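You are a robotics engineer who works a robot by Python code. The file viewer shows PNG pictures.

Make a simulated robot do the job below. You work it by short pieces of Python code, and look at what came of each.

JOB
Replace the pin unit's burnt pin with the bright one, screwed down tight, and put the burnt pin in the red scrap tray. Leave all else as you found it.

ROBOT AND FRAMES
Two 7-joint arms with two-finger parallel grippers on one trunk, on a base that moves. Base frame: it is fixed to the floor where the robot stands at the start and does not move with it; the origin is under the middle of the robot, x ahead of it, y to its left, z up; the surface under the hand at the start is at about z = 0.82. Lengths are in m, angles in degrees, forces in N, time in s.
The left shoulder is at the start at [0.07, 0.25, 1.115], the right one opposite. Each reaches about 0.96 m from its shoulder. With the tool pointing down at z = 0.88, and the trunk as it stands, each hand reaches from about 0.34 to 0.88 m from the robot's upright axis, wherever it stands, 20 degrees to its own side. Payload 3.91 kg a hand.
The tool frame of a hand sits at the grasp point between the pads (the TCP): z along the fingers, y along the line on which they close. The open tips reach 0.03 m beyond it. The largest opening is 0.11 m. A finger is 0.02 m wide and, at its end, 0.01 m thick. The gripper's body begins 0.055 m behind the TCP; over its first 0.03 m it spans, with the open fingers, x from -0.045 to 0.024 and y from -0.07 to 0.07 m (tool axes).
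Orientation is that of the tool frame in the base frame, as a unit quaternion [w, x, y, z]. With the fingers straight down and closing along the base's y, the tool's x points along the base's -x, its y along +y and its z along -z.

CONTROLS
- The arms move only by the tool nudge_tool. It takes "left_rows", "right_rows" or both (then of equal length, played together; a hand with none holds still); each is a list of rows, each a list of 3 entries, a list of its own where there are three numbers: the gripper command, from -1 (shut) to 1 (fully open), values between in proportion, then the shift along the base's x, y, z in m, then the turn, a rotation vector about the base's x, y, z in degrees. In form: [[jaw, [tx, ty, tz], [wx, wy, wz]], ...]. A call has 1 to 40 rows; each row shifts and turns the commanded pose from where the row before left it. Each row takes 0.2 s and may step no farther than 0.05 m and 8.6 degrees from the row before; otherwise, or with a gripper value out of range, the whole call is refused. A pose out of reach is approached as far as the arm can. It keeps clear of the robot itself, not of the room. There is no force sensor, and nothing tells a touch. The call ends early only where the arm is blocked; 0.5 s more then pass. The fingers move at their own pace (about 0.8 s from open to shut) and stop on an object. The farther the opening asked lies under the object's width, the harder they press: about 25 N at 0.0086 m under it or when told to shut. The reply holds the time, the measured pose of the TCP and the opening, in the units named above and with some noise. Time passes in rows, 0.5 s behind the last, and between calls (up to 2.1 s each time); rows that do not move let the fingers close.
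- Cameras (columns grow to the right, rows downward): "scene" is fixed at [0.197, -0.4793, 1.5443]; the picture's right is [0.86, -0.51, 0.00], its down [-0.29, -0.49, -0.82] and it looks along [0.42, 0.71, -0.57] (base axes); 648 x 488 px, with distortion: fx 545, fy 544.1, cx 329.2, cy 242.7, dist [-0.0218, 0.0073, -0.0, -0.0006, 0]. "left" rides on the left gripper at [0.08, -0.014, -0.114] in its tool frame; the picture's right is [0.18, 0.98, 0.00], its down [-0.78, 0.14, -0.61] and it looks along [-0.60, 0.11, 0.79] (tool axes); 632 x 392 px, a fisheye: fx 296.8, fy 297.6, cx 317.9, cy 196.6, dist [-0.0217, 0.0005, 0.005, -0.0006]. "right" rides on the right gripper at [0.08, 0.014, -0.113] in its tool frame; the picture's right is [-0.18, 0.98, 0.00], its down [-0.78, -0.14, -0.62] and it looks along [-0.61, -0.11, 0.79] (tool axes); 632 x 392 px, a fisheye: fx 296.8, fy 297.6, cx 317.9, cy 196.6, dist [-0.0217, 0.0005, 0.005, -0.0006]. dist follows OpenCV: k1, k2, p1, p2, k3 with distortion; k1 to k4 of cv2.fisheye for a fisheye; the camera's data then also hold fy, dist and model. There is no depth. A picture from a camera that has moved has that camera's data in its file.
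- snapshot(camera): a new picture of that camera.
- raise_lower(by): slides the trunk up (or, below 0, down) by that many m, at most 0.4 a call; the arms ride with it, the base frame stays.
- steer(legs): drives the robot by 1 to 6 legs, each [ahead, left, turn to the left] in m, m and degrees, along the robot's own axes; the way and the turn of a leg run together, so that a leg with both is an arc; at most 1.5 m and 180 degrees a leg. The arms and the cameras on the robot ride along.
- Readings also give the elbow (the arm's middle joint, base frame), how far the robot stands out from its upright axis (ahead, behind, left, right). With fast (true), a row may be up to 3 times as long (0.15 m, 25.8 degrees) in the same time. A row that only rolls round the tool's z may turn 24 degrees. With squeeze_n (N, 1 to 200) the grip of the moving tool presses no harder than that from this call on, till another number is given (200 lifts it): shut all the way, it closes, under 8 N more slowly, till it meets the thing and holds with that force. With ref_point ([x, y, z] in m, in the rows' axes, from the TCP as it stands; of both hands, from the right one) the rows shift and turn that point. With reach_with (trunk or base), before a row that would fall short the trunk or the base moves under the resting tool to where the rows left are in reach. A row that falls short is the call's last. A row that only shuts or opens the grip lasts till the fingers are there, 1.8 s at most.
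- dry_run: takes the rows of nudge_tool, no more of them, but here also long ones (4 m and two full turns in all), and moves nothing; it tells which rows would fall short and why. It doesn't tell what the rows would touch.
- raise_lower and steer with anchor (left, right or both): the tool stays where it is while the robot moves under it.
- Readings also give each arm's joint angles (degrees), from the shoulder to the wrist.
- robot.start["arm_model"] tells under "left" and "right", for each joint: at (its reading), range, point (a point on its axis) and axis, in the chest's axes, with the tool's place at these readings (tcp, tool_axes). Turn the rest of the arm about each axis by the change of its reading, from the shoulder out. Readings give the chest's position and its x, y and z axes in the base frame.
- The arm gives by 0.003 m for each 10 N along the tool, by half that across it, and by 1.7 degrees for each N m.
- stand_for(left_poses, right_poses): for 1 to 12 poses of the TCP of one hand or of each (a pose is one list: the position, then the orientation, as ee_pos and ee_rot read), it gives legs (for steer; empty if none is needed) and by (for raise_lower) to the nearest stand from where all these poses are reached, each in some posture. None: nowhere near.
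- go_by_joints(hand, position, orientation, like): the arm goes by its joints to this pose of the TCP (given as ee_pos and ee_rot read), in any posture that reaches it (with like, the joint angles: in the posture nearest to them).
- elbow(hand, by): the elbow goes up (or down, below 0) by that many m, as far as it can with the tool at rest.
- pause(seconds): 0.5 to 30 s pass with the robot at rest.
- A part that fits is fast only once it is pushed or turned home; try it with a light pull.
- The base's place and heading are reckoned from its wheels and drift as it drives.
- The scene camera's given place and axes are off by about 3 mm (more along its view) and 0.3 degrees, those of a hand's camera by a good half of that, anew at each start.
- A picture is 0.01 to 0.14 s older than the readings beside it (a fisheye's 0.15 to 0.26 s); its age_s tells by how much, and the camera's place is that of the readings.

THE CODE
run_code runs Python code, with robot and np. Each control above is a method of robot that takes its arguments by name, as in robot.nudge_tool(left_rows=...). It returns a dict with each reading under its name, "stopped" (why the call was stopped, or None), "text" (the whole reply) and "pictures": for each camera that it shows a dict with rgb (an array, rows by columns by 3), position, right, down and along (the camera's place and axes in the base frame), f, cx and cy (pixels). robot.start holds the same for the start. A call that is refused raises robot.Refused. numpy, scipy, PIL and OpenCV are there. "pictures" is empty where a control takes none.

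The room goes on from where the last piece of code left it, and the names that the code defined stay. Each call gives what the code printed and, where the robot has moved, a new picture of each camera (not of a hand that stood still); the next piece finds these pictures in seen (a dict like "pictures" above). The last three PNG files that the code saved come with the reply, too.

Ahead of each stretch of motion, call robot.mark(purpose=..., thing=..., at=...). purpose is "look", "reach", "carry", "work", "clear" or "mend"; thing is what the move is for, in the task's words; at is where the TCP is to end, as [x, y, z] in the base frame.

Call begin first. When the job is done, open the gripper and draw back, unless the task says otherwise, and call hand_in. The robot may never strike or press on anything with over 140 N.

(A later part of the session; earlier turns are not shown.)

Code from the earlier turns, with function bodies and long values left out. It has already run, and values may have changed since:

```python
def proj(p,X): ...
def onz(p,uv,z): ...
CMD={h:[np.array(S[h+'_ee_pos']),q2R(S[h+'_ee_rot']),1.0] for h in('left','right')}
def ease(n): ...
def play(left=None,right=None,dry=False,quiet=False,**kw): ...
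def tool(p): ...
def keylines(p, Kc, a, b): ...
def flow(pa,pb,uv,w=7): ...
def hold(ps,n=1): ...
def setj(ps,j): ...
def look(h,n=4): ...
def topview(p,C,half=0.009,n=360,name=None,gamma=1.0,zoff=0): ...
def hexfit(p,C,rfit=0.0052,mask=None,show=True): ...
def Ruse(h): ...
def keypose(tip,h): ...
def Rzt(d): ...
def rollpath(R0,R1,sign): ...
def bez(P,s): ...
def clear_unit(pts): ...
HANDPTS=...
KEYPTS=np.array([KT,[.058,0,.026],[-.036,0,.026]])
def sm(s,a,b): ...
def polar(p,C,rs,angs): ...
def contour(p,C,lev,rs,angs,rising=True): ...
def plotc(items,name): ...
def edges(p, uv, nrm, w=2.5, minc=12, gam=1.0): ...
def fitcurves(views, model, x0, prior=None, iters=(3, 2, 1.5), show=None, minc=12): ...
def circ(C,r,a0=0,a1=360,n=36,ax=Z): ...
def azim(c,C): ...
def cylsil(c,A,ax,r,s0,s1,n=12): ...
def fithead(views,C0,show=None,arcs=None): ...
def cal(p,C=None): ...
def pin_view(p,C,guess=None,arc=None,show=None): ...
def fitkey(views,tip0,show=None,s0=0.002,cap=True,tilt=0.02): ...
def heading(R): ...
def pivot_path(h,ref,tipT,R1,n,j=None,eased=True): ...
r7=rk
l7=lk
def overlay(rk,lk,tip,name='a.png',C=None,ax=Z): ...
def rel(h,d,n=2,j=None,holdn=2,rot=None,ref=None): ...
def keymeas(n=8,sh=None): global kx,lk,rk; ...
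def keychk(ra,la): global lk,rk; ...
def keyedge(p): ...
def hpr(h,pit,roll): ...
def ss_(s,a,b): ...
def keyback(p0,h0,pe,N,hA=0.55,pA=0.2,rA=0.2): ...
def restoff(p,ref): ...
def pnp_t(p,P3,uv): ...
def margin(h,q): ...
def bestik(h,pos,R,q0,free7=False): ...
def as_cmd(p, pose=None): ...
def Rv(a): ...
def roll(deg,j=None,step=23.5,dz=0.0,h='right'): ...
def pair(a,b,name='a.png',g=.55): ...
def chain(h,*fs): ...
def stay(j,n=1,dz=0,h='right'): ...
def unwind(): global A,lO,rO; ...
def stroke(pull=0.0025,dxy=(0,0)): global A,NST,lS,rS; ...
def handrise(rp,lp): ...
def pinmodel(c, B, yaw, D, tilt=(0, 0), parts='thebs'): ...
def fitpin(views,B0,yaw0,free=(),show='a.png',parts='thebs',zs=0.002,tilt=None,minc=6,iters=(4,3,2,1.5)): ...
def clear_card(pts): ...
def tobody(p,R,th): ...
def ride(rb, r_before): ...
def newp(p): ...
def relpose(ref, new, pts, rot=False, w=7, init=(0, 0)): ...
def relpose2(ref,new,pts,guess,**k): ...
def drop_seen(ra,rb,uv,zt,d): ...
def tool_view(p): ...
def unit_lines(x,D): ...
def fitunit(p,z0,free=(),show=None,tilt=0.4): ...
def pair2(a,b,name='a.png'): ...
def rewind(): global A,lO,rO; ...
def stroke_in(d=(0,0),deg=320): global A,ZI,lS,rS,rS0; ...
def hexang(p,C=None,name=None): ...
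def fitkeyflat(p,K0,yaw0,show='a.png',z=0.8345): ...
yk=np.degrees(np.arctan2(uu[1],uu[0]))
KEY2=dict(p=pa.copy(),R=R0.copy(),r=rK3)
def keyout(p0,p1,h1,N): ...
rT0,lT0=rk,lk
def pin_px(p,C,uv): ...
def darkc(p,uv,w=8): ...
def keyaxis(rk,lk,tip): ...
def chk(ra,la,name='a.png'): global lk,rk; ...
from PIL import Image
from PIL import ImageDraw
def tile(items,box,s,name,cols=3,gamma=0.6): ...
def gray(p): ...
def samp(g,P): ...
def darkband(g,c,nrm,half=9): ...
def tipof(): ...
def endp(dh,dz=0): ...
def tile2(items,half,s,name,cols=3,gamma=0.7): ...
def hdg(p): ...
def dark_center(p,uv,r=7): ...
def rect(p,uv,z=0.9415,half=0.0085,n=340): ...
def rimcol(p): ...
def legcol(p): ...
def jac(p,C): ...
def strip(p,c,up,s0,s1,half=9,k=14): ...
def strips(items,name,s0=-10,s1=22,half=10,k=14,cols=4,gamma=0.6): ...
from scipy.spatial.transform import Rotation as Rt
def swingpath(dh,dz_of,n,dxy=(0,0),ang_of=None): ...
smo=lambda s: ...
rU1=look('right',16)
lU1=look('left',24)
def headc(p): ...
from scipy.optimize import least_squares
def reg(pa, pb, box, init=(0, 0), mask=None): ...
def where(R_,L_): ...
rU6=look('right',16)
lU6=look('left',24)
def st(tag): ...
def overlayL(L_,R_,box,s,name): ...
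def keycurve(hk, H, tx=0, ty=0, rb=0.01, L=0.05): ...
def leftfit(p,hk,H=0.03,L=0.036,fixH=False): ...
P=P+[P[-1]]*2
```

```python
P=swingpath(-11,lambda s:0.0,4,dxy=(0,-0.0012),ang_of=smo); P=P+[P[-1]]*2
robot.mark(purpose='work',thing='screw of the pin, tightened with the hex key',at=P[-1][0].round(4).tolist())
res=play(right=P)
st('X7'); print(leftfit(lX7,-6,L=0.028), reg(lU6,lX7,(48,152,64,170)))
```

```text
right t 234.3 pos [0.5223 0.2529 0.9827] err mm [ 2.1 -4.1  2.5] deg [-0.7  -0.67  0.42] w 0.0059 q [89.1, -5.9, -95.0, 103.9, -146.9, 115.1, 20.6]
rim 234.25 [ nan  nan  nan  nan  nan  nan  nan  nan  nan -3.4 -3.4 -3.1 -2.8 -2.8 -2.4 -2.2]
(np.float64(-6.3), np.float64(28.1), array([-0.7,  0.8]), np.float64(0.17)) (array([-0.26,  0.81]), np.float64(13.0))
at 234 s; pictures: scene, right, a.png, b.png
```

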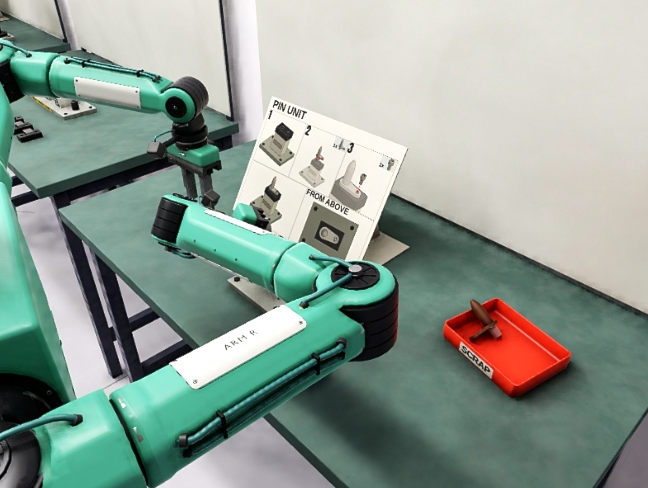

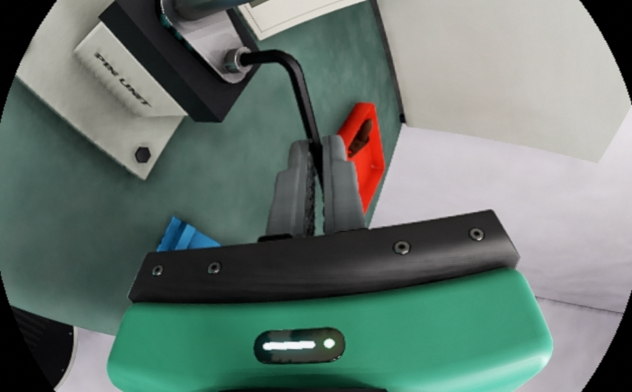

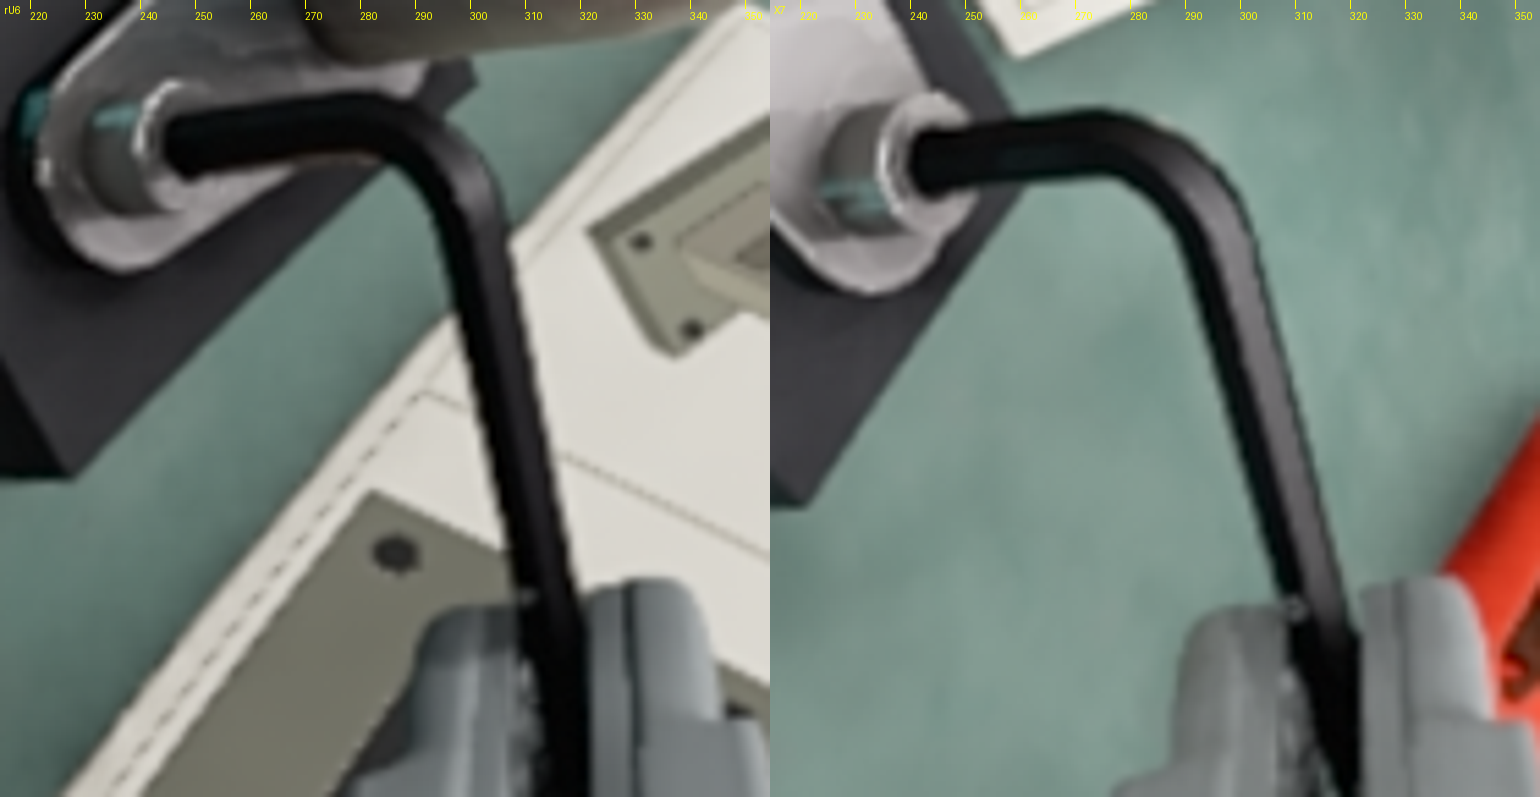

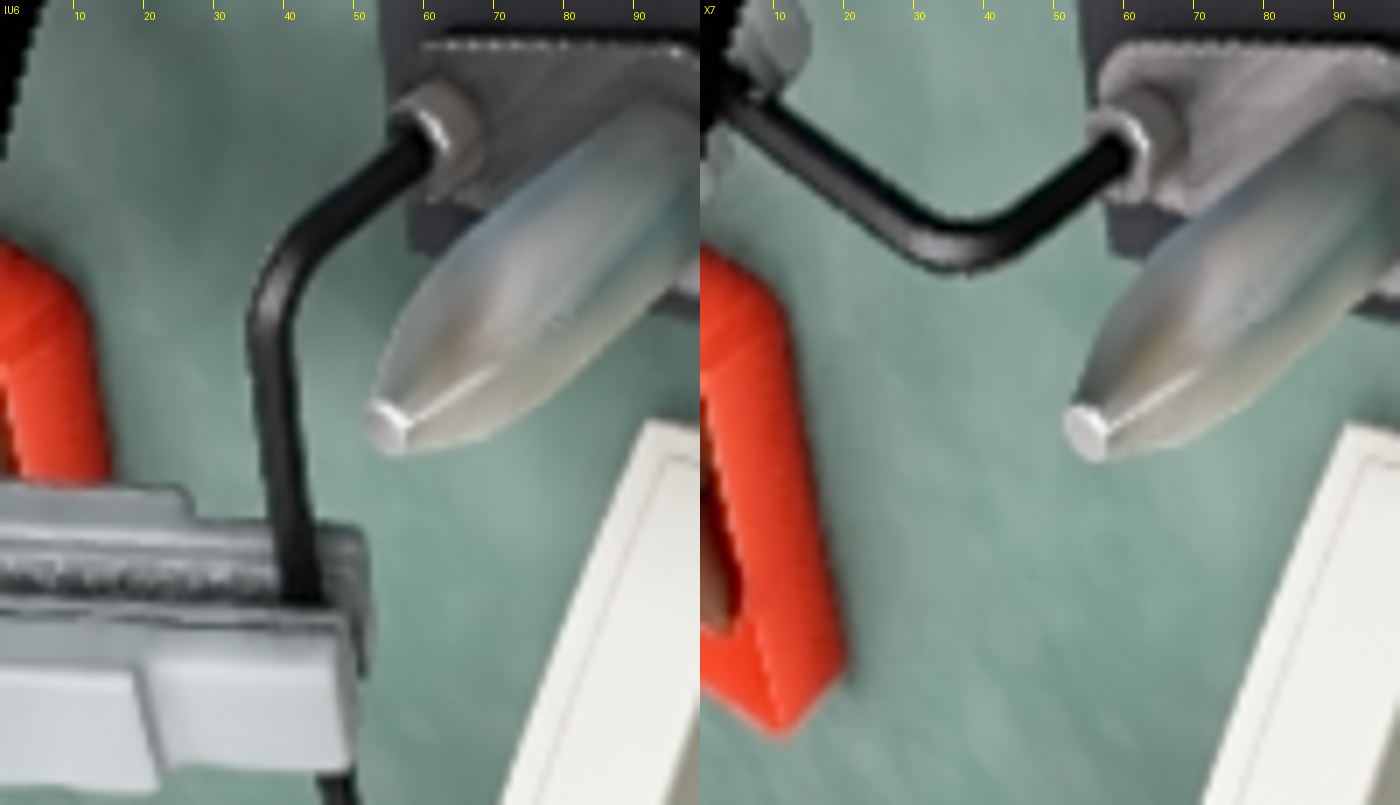

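```python
P=swingpath(6,lambda s:0.0003*s,3,dxy=(0,-0.0005),ang_of=smo); P=P+[P[-1]]*2
robot.mark(purpose='work',thing='hex key eased in the tightened screw',at=P[-1][0].round(4).tolist())
res=play(right=P)
st('X8'); print(leftfit(lX8,-4,L=0.028), reg(lU6,lX8,(48,152,64,170)))
```

```text
right t 235.4 pos [0.5248 0.2499 0.9805] err mm [-1.1 -3.7  0. ] deg [-0.07 -0.6  -0.27] w 0.0052 q [93.5, -3.7, -98.3, 106.8, -144.1, 108.1, 22.1]
rim 238.4 [-3.2 -2.9 -3.1 -2.7 -2.6 -2.6 -2.1 -2.1 -1.7 -1.5 -1.4 -1.  -1.  -0.7 -0.7 -0.3]
(np.float64(-3.0), np.float64(27.3), array([ 1.1, -1.3]), np.float64(0.18)) (array([ 0.41, -0.79]), np.float64(12.2))
at 235 s; pictures: scene, right, a.png, b.png
```

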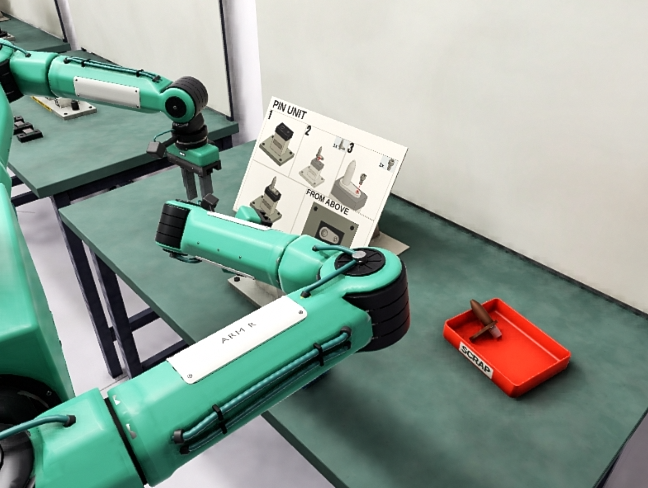

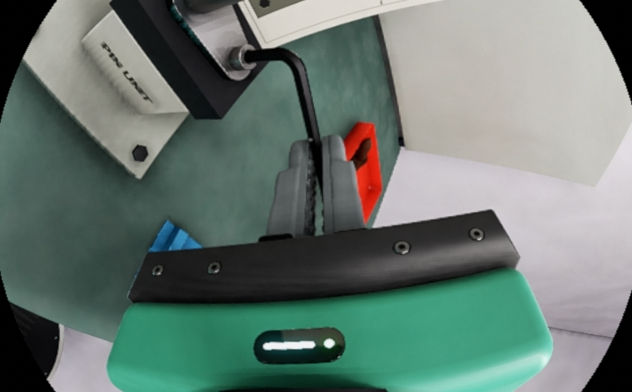

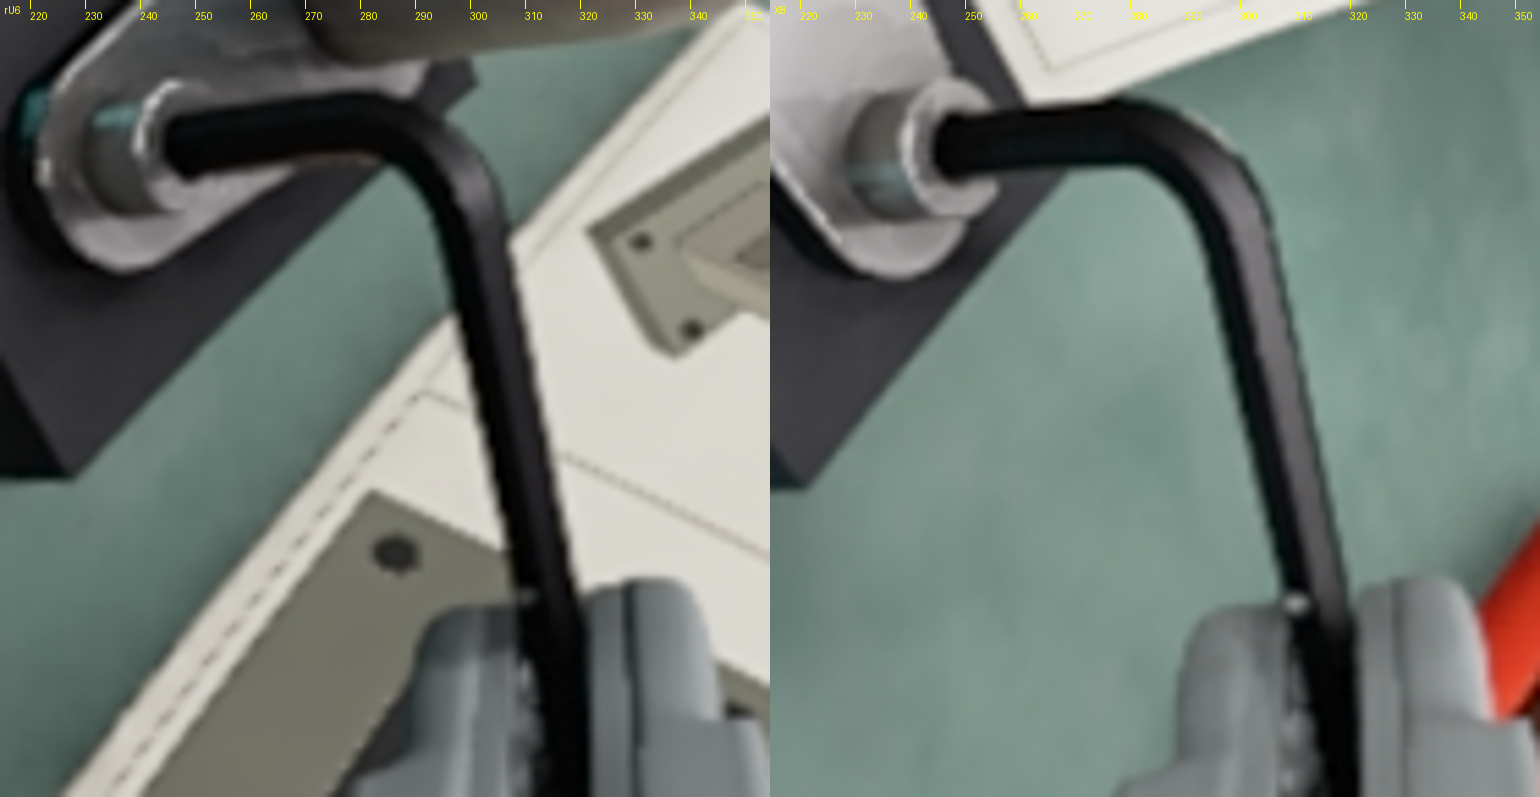

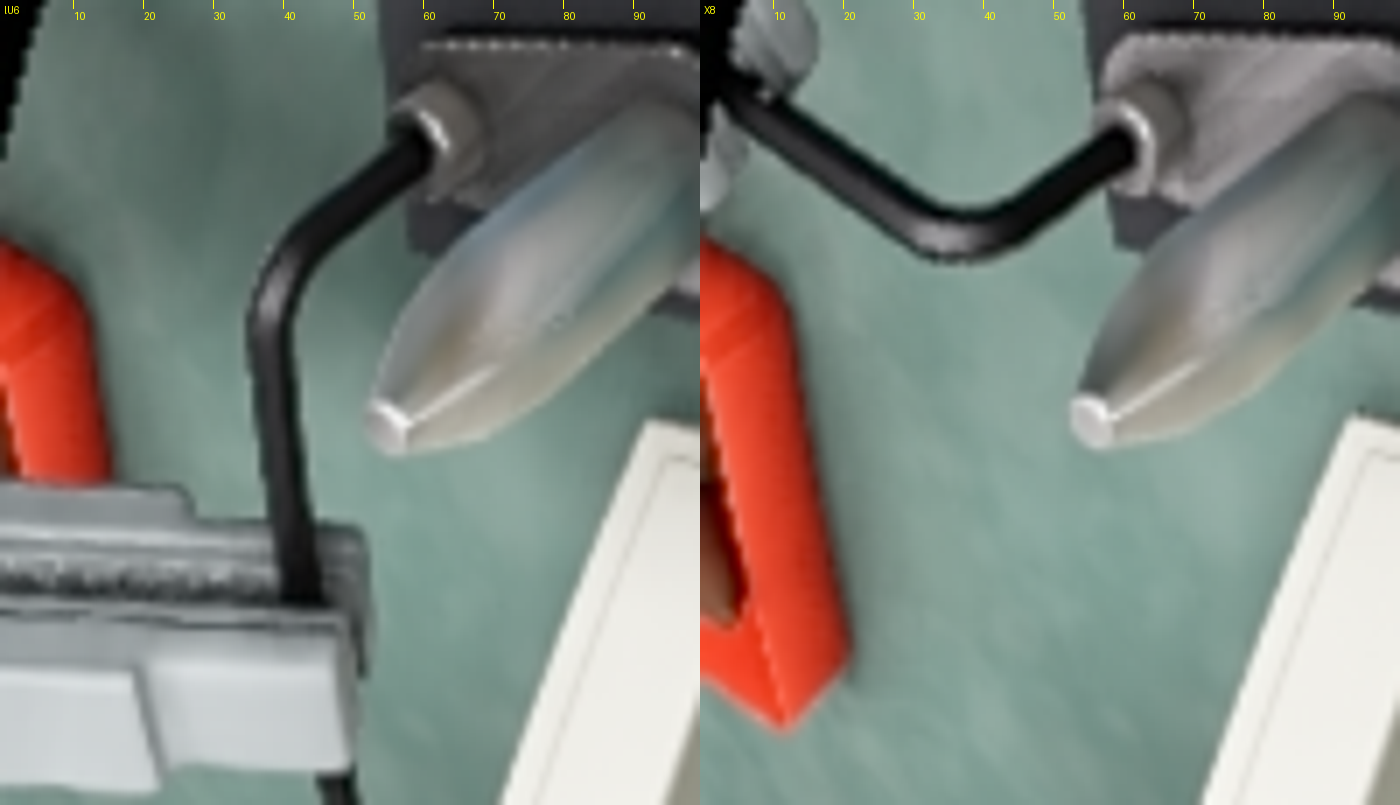

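```python
p0,R0,_=CMD['right']
P=[(p0+np.array(v),R0,-1) for v in [(0.0006,-0.0005,0.002),(0.0006,-0.0005,0.006),(0.0006,-0.0005,0.012),(0.0006,-0.0005,0.018)]]; P=P+[P[-1]]*2
robot.mark(purpose='clear',thing='hex key out of the tightened screw',at=P[-1][0].round(4).tolist())
res=play(right=P)
rY=look('right',16); lY=look('left',24); print(np.round(legcol(rY),1))
tile([('rT0',rT0),('rU1',rU1),('rY',rY)],(205,25,355,175),3.8,'a.png',cols=3,gamma=0.7)
tile([('lU1',lU1),('lY',lY)],(0,100,100,175),8,'b.png',cols=2,gamma=0.7)
```

```text
right t 236.8 pos [0.525  0.2506 0.9971] err mm [-1.5 -2.5 -1.4] deg [ 0.04 -0.14  0.06] w 0.0052 q [100.2, -4.3, -101.2, 107.3, -137.4, 104.2, 26.1]
[-2.7 -2.7 -2.3 -2.4 -2.1 -1.7 -1.8 -1.4 -1.3 -1.  -1.1 -0.7 -0.5 -0.5 -0.1  0. ]
at 237 s; pictures: scene, right, a.png, b.png
```

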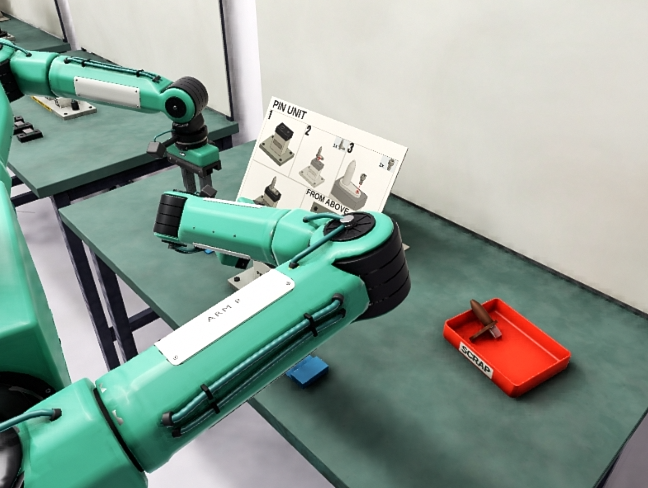

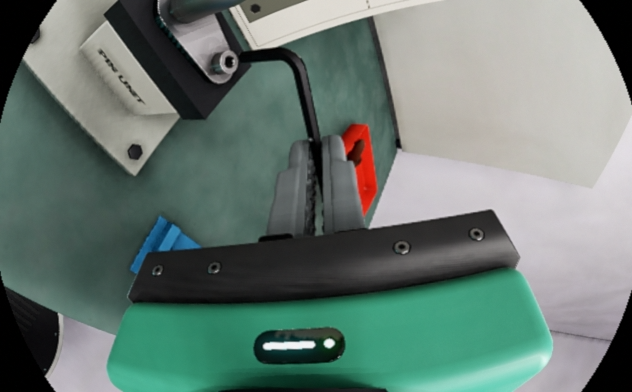

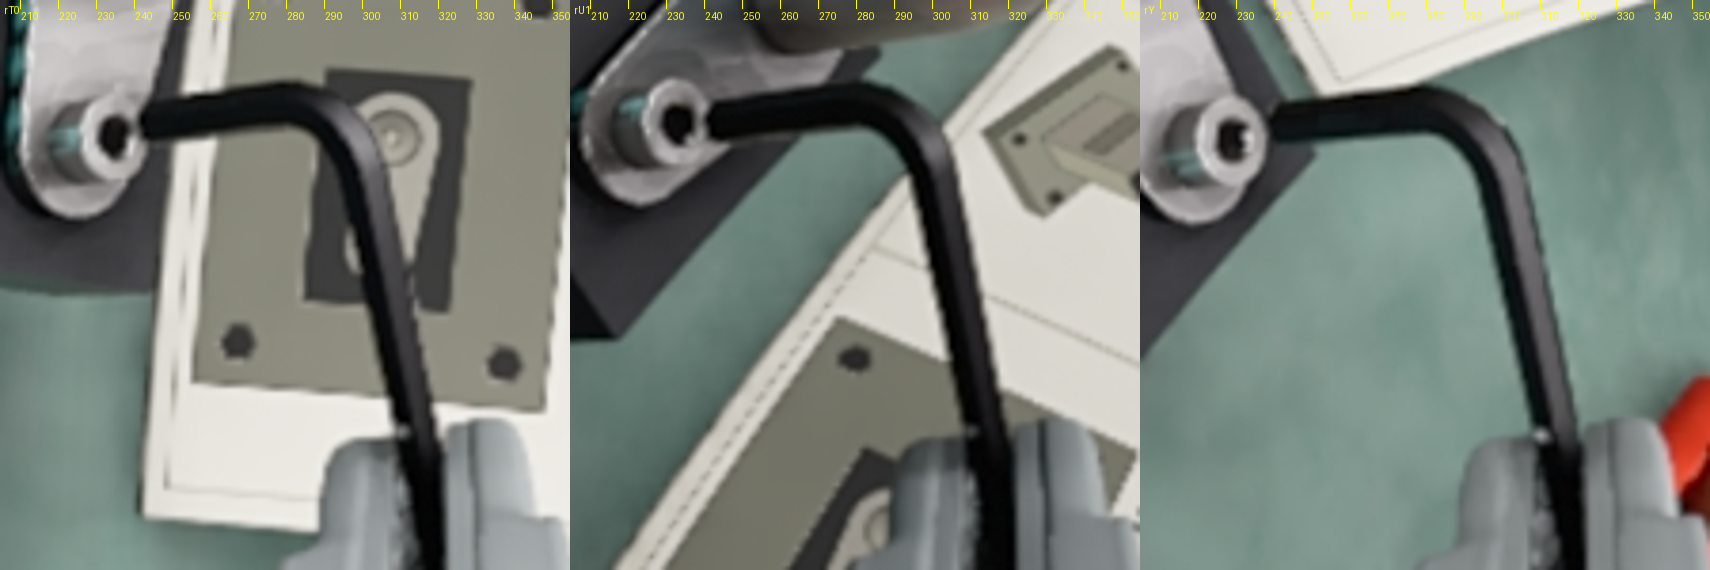

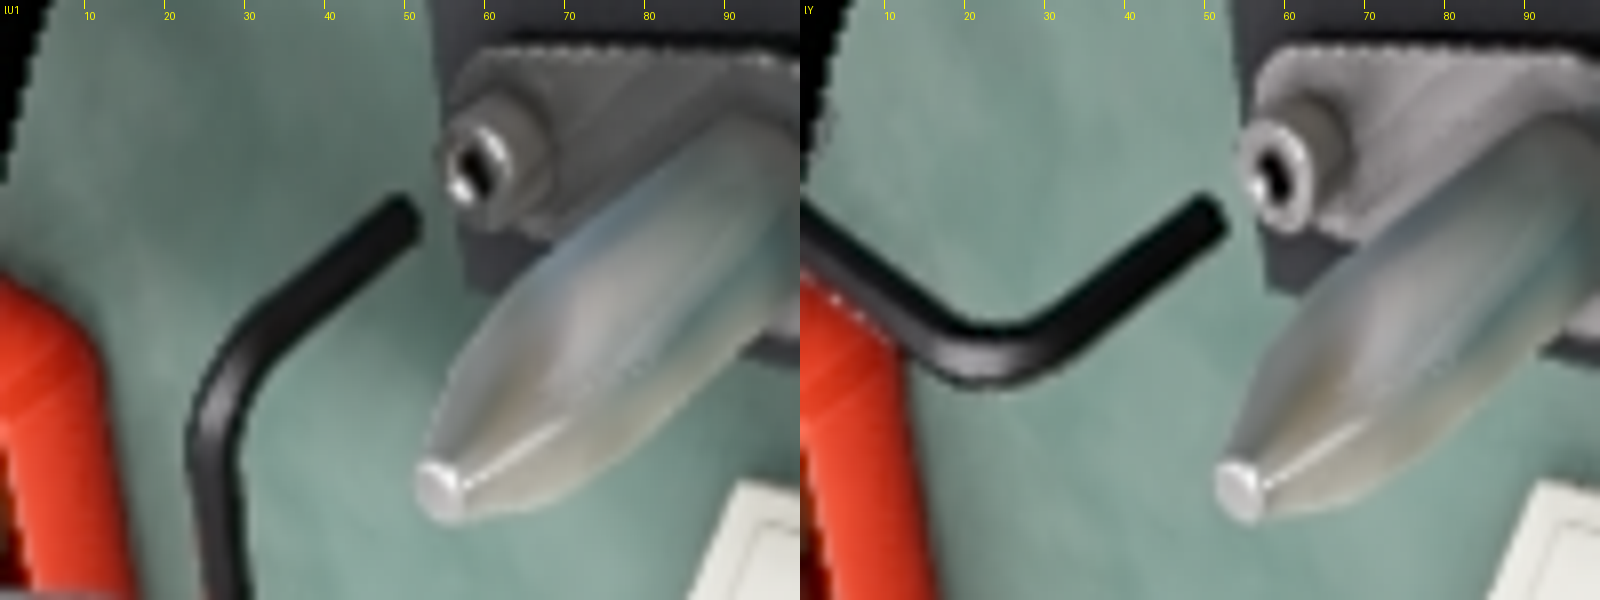

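```python
im=Image.new('L',(420*4,840))
for i,(n,p,uv) in enumerate([('r7',r7,(234,57)),('rT0',rT0,(234,61)),('rU1',rU1,(233,57)),('rY',rY,(229,62))]):
    c=dark_center(p,uv,6); a,C=rect(p,c,n=420); print(n,np.round(c,1))
    a=np.clip(a/np.percentile(a,99.5),0,1)**0.8*255
    t=Image.fromarray(a.astype(np.uint8)); ImageDraw.Draw(t).text((4,4),n,fill=255); im.paste(t,(i*420,0))
for i,(n,p,c) in enumerate([('l7',l7,(67.75,79.5)),('lT0',lT0,(58.7,121.5)),('lU1',lU1,(58.7,121.5)),('lY',lY,(58.8,121.6))]):
    a,C=rect(p,c,n=420); a=np.clip(a/np.percentile(a,99.8),0,1)**0.8*255
    t=Image.fromarray(a.astype(np.uint8)); ImageDraw.Draw(t).text((4,4),n,fill=255); im.paste(t,(i*420,420))
im.save('a.png')
# key in hand
dS=np.array([0,-0.866,0.5])
def keytool(x,L0=0.016):
    # x: pivot about y, dz, dx, tilt about z, roll about x, dy
    rb=0.010; pts=[]; c=np.array([0.058,0,0]); ex=np.array([-1.,0,0])
    for s in np.linspace(0.029,rb,8): pts.append(c+s*dS)
    for a in np.linspace(0,np.pi/2,7)[1:]: pts.append(c+rb*dS+rb*((1-np.cos(a))*ex-np.sin(a)*dS))
    for s in np.linspace(rb,0.058-L0,12)[1:]: pts.append(c+s*ex)
    R=Rt.from_rotvec([x[4],x[0],x[3]]).as_matrix()
    return np.array(pts)@R.T+np.array([x[2],x[5],0.026+x[1]])
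def inhand(R_,L_,uvR,uvL,nL=22,show=None):
    t,R=tool(R_); 
    # head centre: intersect the left ray with z=.9415, then put the right camera so that its ray passes through it at the measured range
    CLh=np.array(onz(L_,np.array(uvL),0.9415)).ravel()
    x=np.zeros(7); gR=gray(R_); gL=gray(L_)
    def model(x):
        CR=np.array(onz(R_,np.array(uvR),0.9415+x[6])).ravel()
        W=t+keytool(x)@R.T
        return np.array(proj(R_,W)),np.array(proj(L_,W-CR+CLh))[:nL]
    for it in range(4):
        U=model(x); Ms=[];Ns=[]
        for uv,g,hf in zip(U,(gR,gL),(9,7)):
            T=np.gradient(uv,axis=0); T/=np.linalg.norm(T,axis=1)[:,None]; N=np.c_[-T[:,1],T[:,0]]
            Ms.append(np.array([uv[i]+N[i]*np.mean(darkband(g,uv[i],N[i],hf)) for i in range(len(uv))])); Ns.append(N)
        def f(y):
            U=model(y); return np.r_[((U[0]-Ms[0])*Ns[0]).sum(1),((U[1]-Ms[1])*Ns[1]).sum(1),y[3]/0.01*.5,y[4]/0.02*.5,y[5]/0.0005*.5,y[6]/0.0015*.5,y[1]/0.003*.3]
        r=least_squares(f,x,x_scale=[.01,.001,.001,.01,.01,.001,.001],loss='soft_l1',f_scale=0.3); x=r.x
    print('pivot %.1f dz %.1f dx %.1f tilt %.1f roll %.1f dy %.1f range %.1f rms %.2f'%(np.degrees(x[0]),x[1]*1e3,x[2]*1e3,np.degrees(x[3]),np.degrees(x[4]),x[5]*1e3,x[6]*1e3,np.sqrt(np.mean(r.fun**2))))
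    return x
xa=inhand(rT0,lT0,(234.6,60.5),(58.7,121.4))
xb=inhand(rU1,lU1,(233.1,56.8),(58.7,121.4))
xc=inhand(rY,lY,dark_center(rY,(229,62),6),(58.8,121.6),nL=21)
print(KEY2['p'],KEY2['R'].round(3),[k for k in KEY2])
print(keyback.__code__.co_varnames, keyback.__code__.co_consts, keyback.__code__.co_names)
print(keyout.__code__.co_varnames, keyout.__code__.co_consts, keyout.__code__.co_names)
```

```text
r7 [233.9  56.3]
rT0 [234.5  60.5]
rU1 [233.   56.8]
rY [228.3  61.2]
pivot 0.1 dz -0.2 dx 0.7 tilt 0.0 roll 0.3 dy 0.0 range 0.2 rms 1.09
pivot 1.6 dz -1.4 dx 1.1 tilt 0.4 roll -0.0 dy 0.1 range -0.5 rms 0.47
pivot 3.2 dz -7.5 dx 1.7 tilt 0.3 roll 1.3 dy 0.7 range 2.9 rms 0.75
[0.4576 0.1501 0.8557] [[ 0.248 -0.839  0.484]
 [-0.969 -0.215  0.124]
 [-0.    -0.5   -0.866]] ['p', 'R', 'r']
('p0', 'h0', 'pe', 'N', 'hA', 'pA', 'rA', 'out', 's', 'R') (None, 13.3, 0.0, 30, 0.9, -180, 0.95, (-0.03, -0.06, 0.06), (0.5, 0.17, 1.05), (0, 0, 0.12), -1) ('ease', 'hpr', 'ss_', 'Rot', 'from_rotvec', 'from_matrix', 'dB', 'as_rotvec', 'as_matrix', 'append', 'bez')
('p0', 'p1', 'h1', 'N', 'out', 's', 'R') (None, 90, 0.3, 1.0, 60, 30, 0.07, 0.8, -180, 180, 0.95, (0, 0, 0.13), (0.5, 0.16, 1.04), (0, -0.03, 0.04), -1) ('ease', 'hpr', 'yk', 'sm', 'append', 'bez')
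at 237 s; pictures: a.png
```

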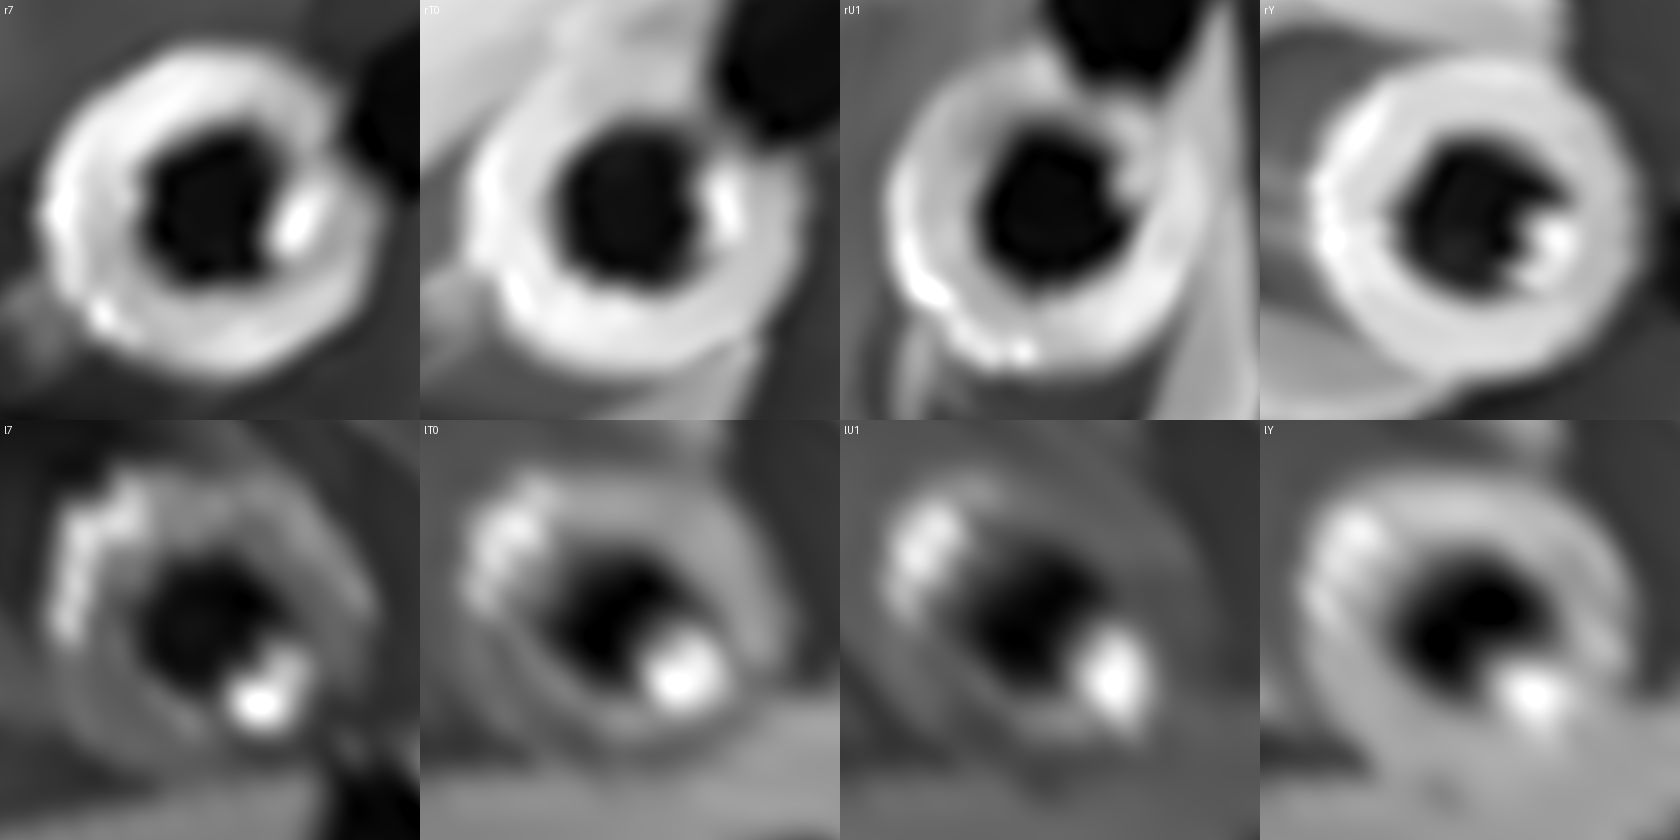

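```python
def tileR(items,box,s,name,gamma=0.6):
    x0,y0,x1,y1=box; W=int((x1-x0)*s); H=int((y1-y0)*s); im=Image.new('RGB',(W*len(items),H))
    for i,(n,p) in enumerate(items):
        a=255*(np.clip(np.asarray(p['rgb'],float),0,255)/255)**gamma
        t=Image.fromarray(a.astype(np.uint8)).crop(box).resize((W,H),Image.BICUBIC); dd=ImageDraw.Draw(t); dd.text((30,4),n,fill=(255,255,0))
        for y in range((y0//10+1)*10,y1,10): dd.line([(0,(y+.5-y0)*s),(8,(y+.5-y0)*s)],fill=(255,255,0)); dd.text((10,(y+.5-y0)*s-5),str(y),fill=(255,255,0))
        im.paste(t,(i*W,0))
    im.save(name)
tileR([(n,globals()[n]) for n in ['rK3','rT0','rT2','rU1','rX1','rX5','rY']],(302,130,336,240),7.5,'a.png')
t,R=tool(rY)
for X in [(-0.036,0,0.026),(-0.036,0,0.029),(-0.036,0,0.020),(0.01,0,0.026),(-0.01,0,0.026)]:
    print(X,np.round(proj(rY,np.array([t+R@np.array(X)])),1))
```

```text
(-0.036, 0, 0.026) [[328.4 207.1]]
(-0.036, 0, 0.029) [[328.3 204. ]]
(-0.036, 0, 0.02) [[328.7 213.6]]
(0.01, 0, 0.026) [[314.6 140.6]]
(-0.01, 0, 0.026) [[321.2 172. ]]
at 237 s; pictures: a.png
```

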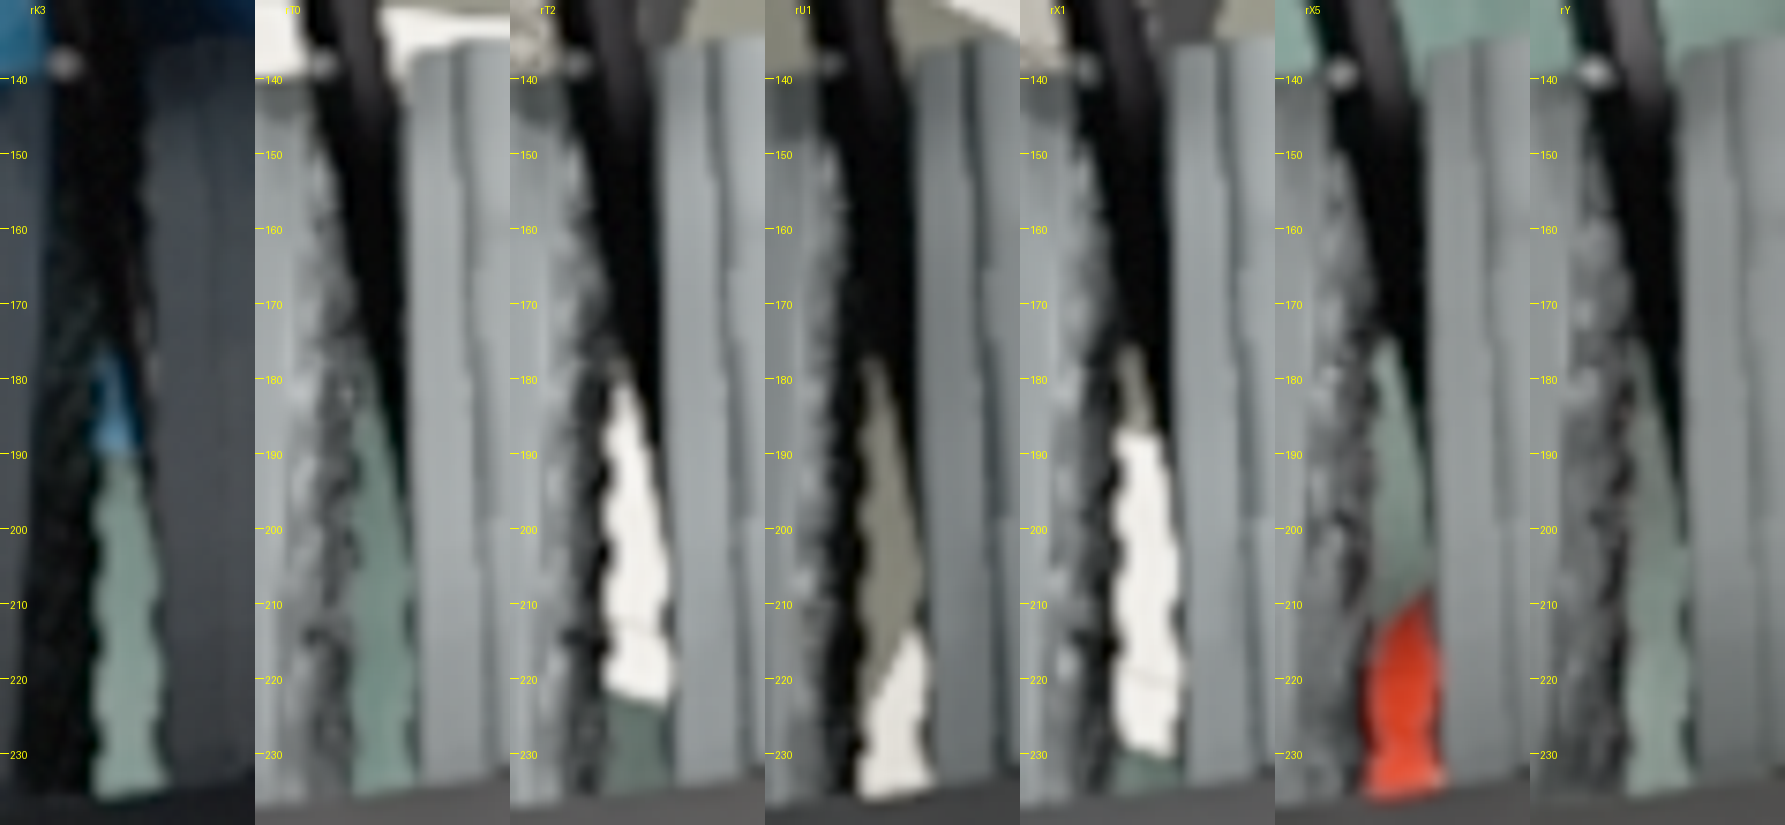

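```python
print(np.abs(hpr(-5,30,0)-CMD['right'][1]).max(), np.abs(hpr(yk-90,60,-180)-KEY2['R']).max(), yk)
al=np.radians(4.0); g=np.array([0,0,0.026])
Rend=KEY2['R']@Rt.from_rotvec([0,-al,0]).as_matrix(); pend=KEY2['p']+KEY2['R']@g-Rend@g
h0=np.degrees(np.arctan2(CMD['right'][1][1,2],CMD['right'][1][0,2]))
def back(N,hov=0.012):
    p0=CMD['right'][0]; pe=pend+np.array([0,0,hov]); out=[]
    ctrl=[p0,p0+np.array([-0.012,-0.035,0.045]),np.array([0.475,0.15,1.03]),pe+np.array([0,0,0.10]),pe]
    for s in ease(N):
        R=hpr(h0+(yk-90-h0)*smo(s/0.7),30+30*smo((s-0.1)/0.7),-180*smo((s-0.08)/0.85))@Rt.from_rotvec([0,-al*smo((s-0.4)/0.5),0]).as_matrix()
        out.append((bez(np.array(ctrl),s),R,-1))
    return out
P=back(36)
Rs=[CMD['right'][1]]+[q[1] for q in P]; ps=[CMD['right'][0]]+[q[0] for q in P]
print('max deg/row',max(np.degrees(Rt.from_matrix(Rs[i+1]@Rs[i].T).magnitude()) for i in range(len(P))),'max m',max(np.linalg.norm(ps[i+1]-ps[i]) for i in range(len(P))))
print(np.shape(HANDPTS))
for i,(p,R,_) in enumerate(P):
    H=p+np.array(HANDPTS)@R.T; K=p+np.array(KEYPTS)@R.T
    if i%3==0 or i==len(P)-1: print(i,p.round(3),'unit',np.round(clear_unit(H),3),np.round(clear_unit(K),3),'card',np.round(clear_card(H),3),'minz',H[:,2].min().round(3),K[:,2].min().round(3))
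print(play(right=P,dry=True)['text'])
```

```text
8.881784197001252e-16 1.3877787807814457e-16 104.38738028179519
max deg/row 10.551543455060072 max m 0.01128374565983535
(24, 3)
0 [0.526 0.252 1.   ] unit 0.049 0.011 card 0.2 minz 0.967 0.953
3 [0.522 0.242 1.01 ] unit 0.062 0.022 card 0.211 minz 0.977 0.963
6 [0.515 0.226 1.019] unit 0.077 0.034 card 0.225 minz 0.985 0.967
9 [0.506 0.21  1.022] unit 0.091 0.042 card 0.236 minz 0.991 0.959
12 [0.497 0.195 1.02 ] unit 0.101 0.073 card 0.247 minz 0.989 0.946
15 [0.488 0.181 1.013] unit 0.105 0.105 card 0.254 minz 0.982 0.937
18 [0.48  0.169 1.001] unit 0.111 0.102 card 0.26 minz 0.971 0.934
21 [0.473 0.16  0.984] unit 0.115 0.099 card 0.261 minz 0.951 0.931
24 [0.467 0.154 0.963] unit 0.097 0.091 card 0.256 minz 0.929 0.923
27 [0.462 0.15  0.937] unit 0.072 0.074 card 0.25 minz 0.904 0.906
30 [0.459 0.149 0.907] unit 0.042 0.049 card 0.244 minz 0.874 0.881
33 [0.458 0.148 0.877] unit 0.012 0.019 card 0.239 minz 0.844 0.851
35 [0.458 0.148 0.868] unit 0.003 0.01 card 0.238 minz 0.835 0.842
every row is in reach
every row is in reach
at 237 s; pictures: scene
```

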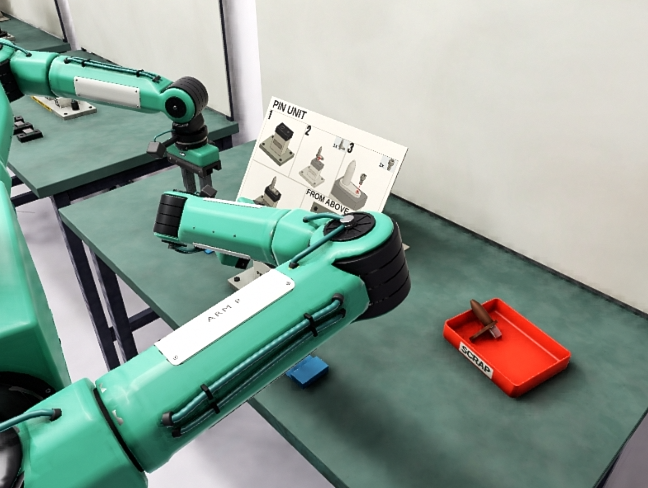

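```python
def trap(s,a=0.18):
    s=min(1,max(0,s)); v=1/(1-a)
    return v*s*s/(2*a) if s<a else (1-v*(1-s)**2/(2*a) if s>1-a else v*(s-a/2))
def back(N,hov=0.012):
    p0=CMD['right'][0]; pe=pend+np.array([0,0,hov]); out=[]
    ctrl=np.array([p0,p0+np.array([-0.012,-0.035,0.045]),np.array([0.475,0.15,1.03]),pe+np.array([0,0,0.10]),pe])
    for i in range(1,N+1):
        u=i/N; s=trap(u,0.15)
        R=hpr(h0+(yk-90-h0)*trap(u/0.75),30+30*trap((u-0.08)/0.75),-180*trap((u-0.03)/0.9,0.12))@Rt.from_rotvec([0,-al*smo((u-0.4)/0.5),0]).as_matrix()
        out.append((bez(ctrl,s),R,-1))
    return out
P=back(31)
Rs=[CMD['right'][1]]+[q[1] for q in P]
mx=max(np.degrees(Rt.from_matrix(Rs[i+1]@Rs[i].T).magnitude()) for i in range(len(P))); print('max deg/row',mx)
cl=[(clear_unit(p+np.array(HANDPTS)@R.T),clear_unit(p+np.array(KEYPTS)@R.T)) for p,R,_ in P]; print(np.round(cl,3).T)
P=P+[P[-1]]*2
dr=play(right=P,dry=True)
if mx<8.5 and 'every row is in reach' in dr['text'] and min(min(c) for c in cl[2:-4])>0.012:
    robot.mark(purpose='carry',thing='hex key back to its rest',at=P[-1][0].round(4).tolist())
    res=play(right=P)
    rZ=look('right',12)
    tile([('pick',KEY2['r']),('now',rZ)],(215,0,400,215),4.4,'a.png',cols=2,gamma=0.7)
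```

```text
max deg/row 8.264088331114976
[[0.048 0.05  0.054 0.06  0.067 0.074 0.081 0.088 0.091 0.094 0.096 0.099 0.102 0.106 0.11  0.112 0.112 0.113 0.115 0.108 0.098 0.088 0.077 0.065 0.053 0.04  0.028 0.017 0.009 0.004 0.003]
 [0.01  0.011 0.012 0.016 0.018 0.022 0.033 0.047 0.059 0.069 0.081 0.094 0.107 0.107 0.105 0.103 0.101 0.098 0.094 0.089 0.084 0.077 0.07  0.062 0.053 0.044 0.033 0.024 0.016 0.011 0.01 ]]
every row is in reach
at 237 s; pictures: scene
```

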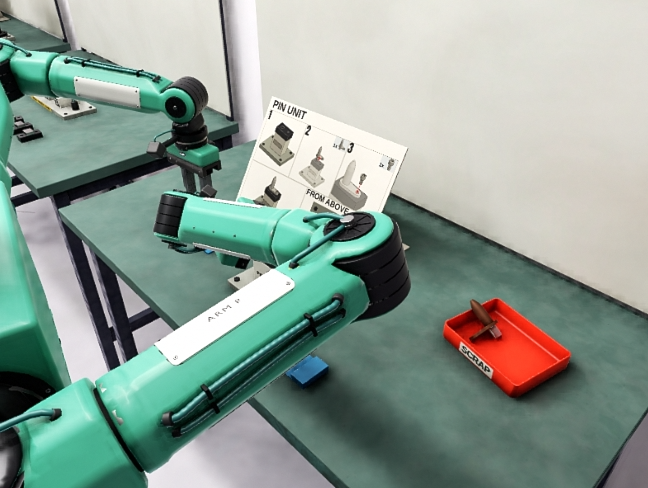

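```python
robot.mark(purpose='carry',thing='hex key back to its rest',at=P[-1][0].round(4).tolist())
res=play(right=P)
print(res['stopped'])
rZ=look('right',12)
tile([('pick',KEY2['r']),('now',rZ)],(215,0,400,215),4.4,'a.png',cols=2,gamma=0.7)
```

```text
right t 243.4 pos [0.4561 0.1472 0.8677] err mm [-2.  -1.1  0.1] deg [-0.53  0.03 -0.28] w 0.0052 q [119.2, 4.0, -129.7, 125.6, -123.4, 50.9, -148.0]
None
at 243 s; pictures: scene, right, a.png
```

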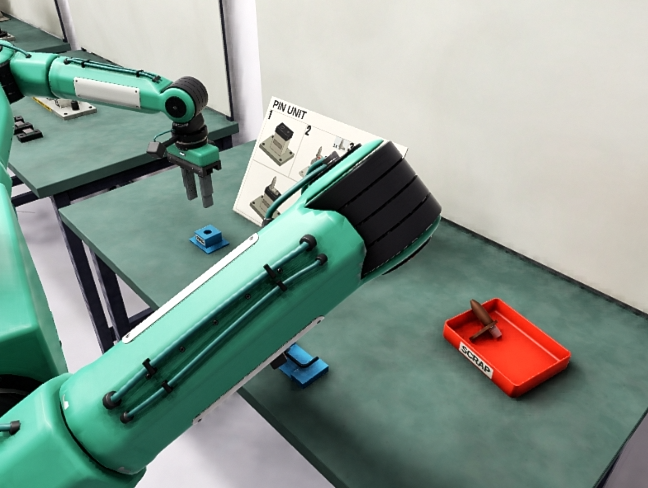

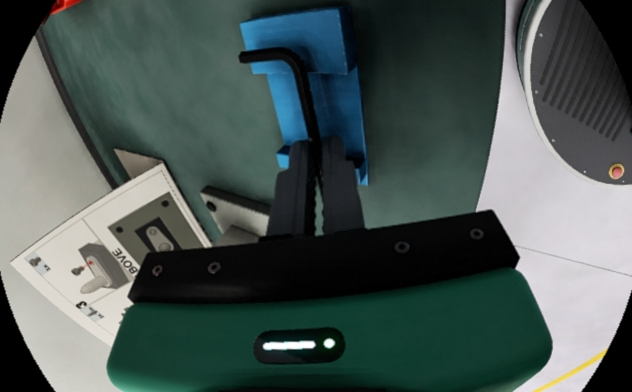

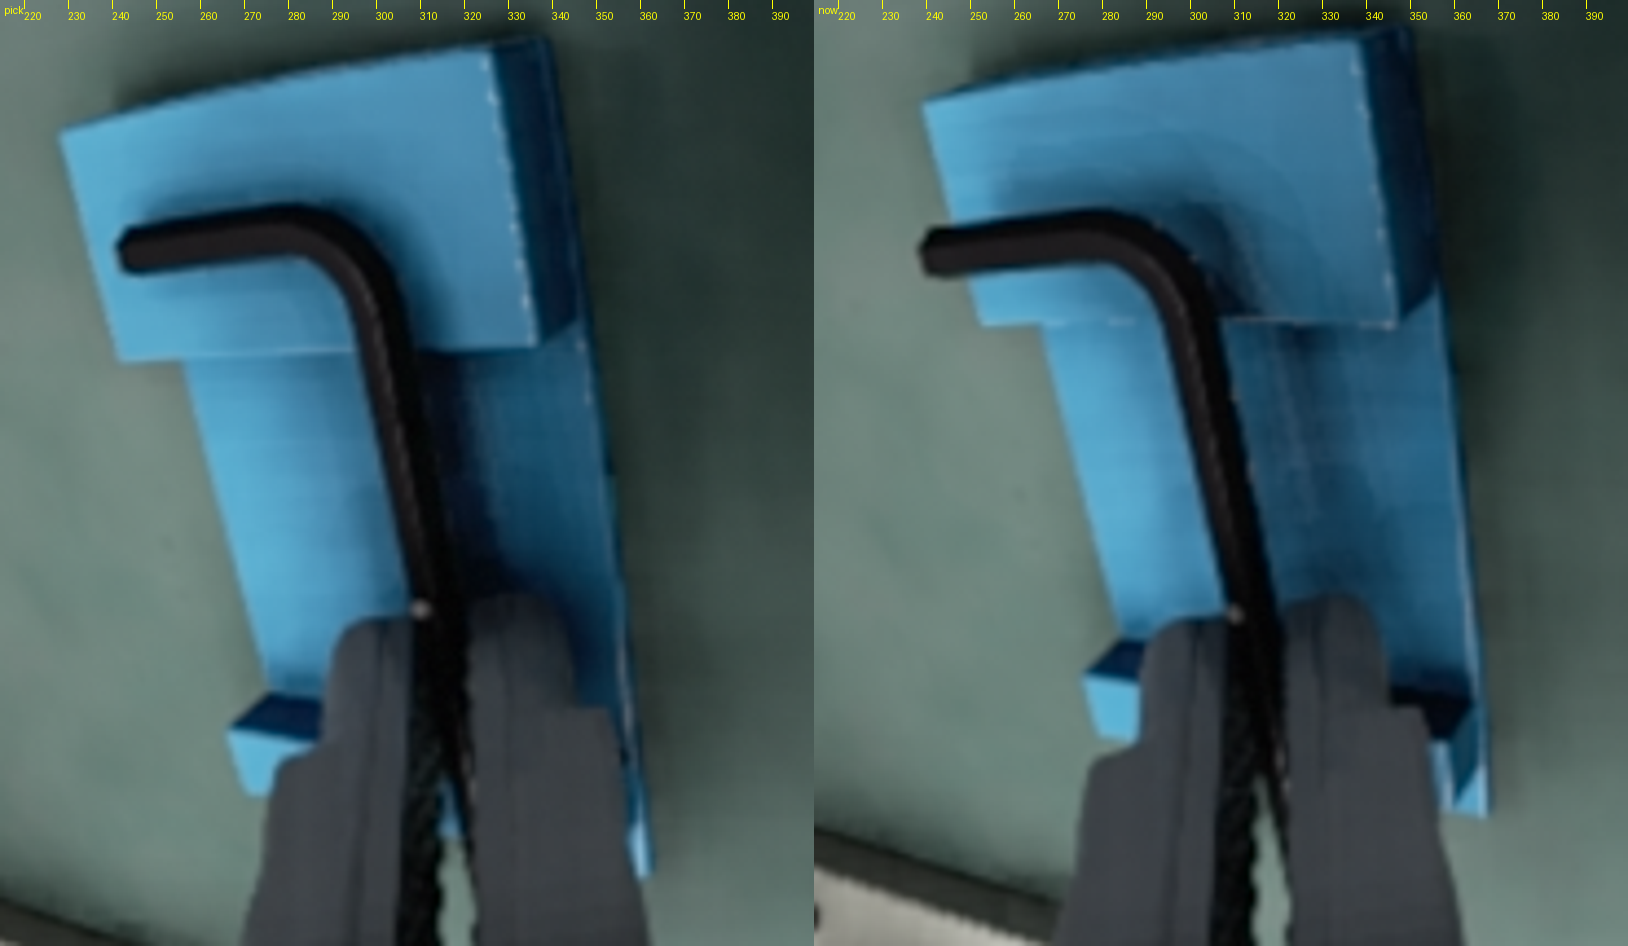

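```python
uvA=np.array([(228.1,29.0),(325.4,10.0),(336.5,77.7),(241.8,81.5),(266.3,165),(270.9,179.7),(362.9,198.6)])
uvB=np.array([(238.8,22.5),(337.2,8.8),(347.2,73.6),(252.5,72.9),(275.9,152.5),(279.3,166.8),(368.1,185)])
zs=[0.830]*6+[0.822]
A_=as_cmd(KEY2['r'],(KEY2['p'],KEY2['R'])) ; B_=as_cmd(rZ,(CMD['right'][0],CMD['right'][1]))
X=np.array([np.array(onz(A_,uvA[i],zs[i])).ravel() for i in range(7)]); print(X.round(4))
r=least_squares(lambda t:(np.array(proj(B_,X-t*1e-3))-uvB).ravel(),np.zeros(3)); print('hand is off its command by (mm)',r.x.round(2),np.abs(r.fun).round(1))
c0=CMD['right'][0]
r2=least_squares(lambda t:np.r_[(np.array(proj(B_,(X-t[:3]*1e-3-c0)@Rt.from_rotvec(np.radians(t[3:])).as_matrix()+c0))-uvB).ravel(),t[3:]/0.6*0.4],np.zeros(6)); print(r2.x.round(2),np.abs(r2.fun).round(1))
```

```text
[[0.5308 0.0903 0.83  ]
 [0.4719 0.0759 0.83  ]
 [0.4644 0.107  0.83  ]
 [0.5235 0.1217 0.83  ]
 [0.5099 0.1782 0.83  ]
 [0.507  0.1898 0.83  ]
 [0.444  0.1812 0.822 ]]
hand is off its command by (mm) [-0.31 -0.68 -0.44] [0.  0.3 0.2 0.1 0.4 0.6 0.2 0.6 0.5 0.2 0.3 0.2 0.7 0.2]
[-0.46 -0.72 -0.8   0.09 -0.29  0.16] [0.1 0.  0.3 0.2 0.4 0.3 0.1 0.3 0.6 0.  0.2 0.4 0.5 0.2 0.1 0.2 0.1]
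at 243 s; pictures: none, as the robot has not moved
```

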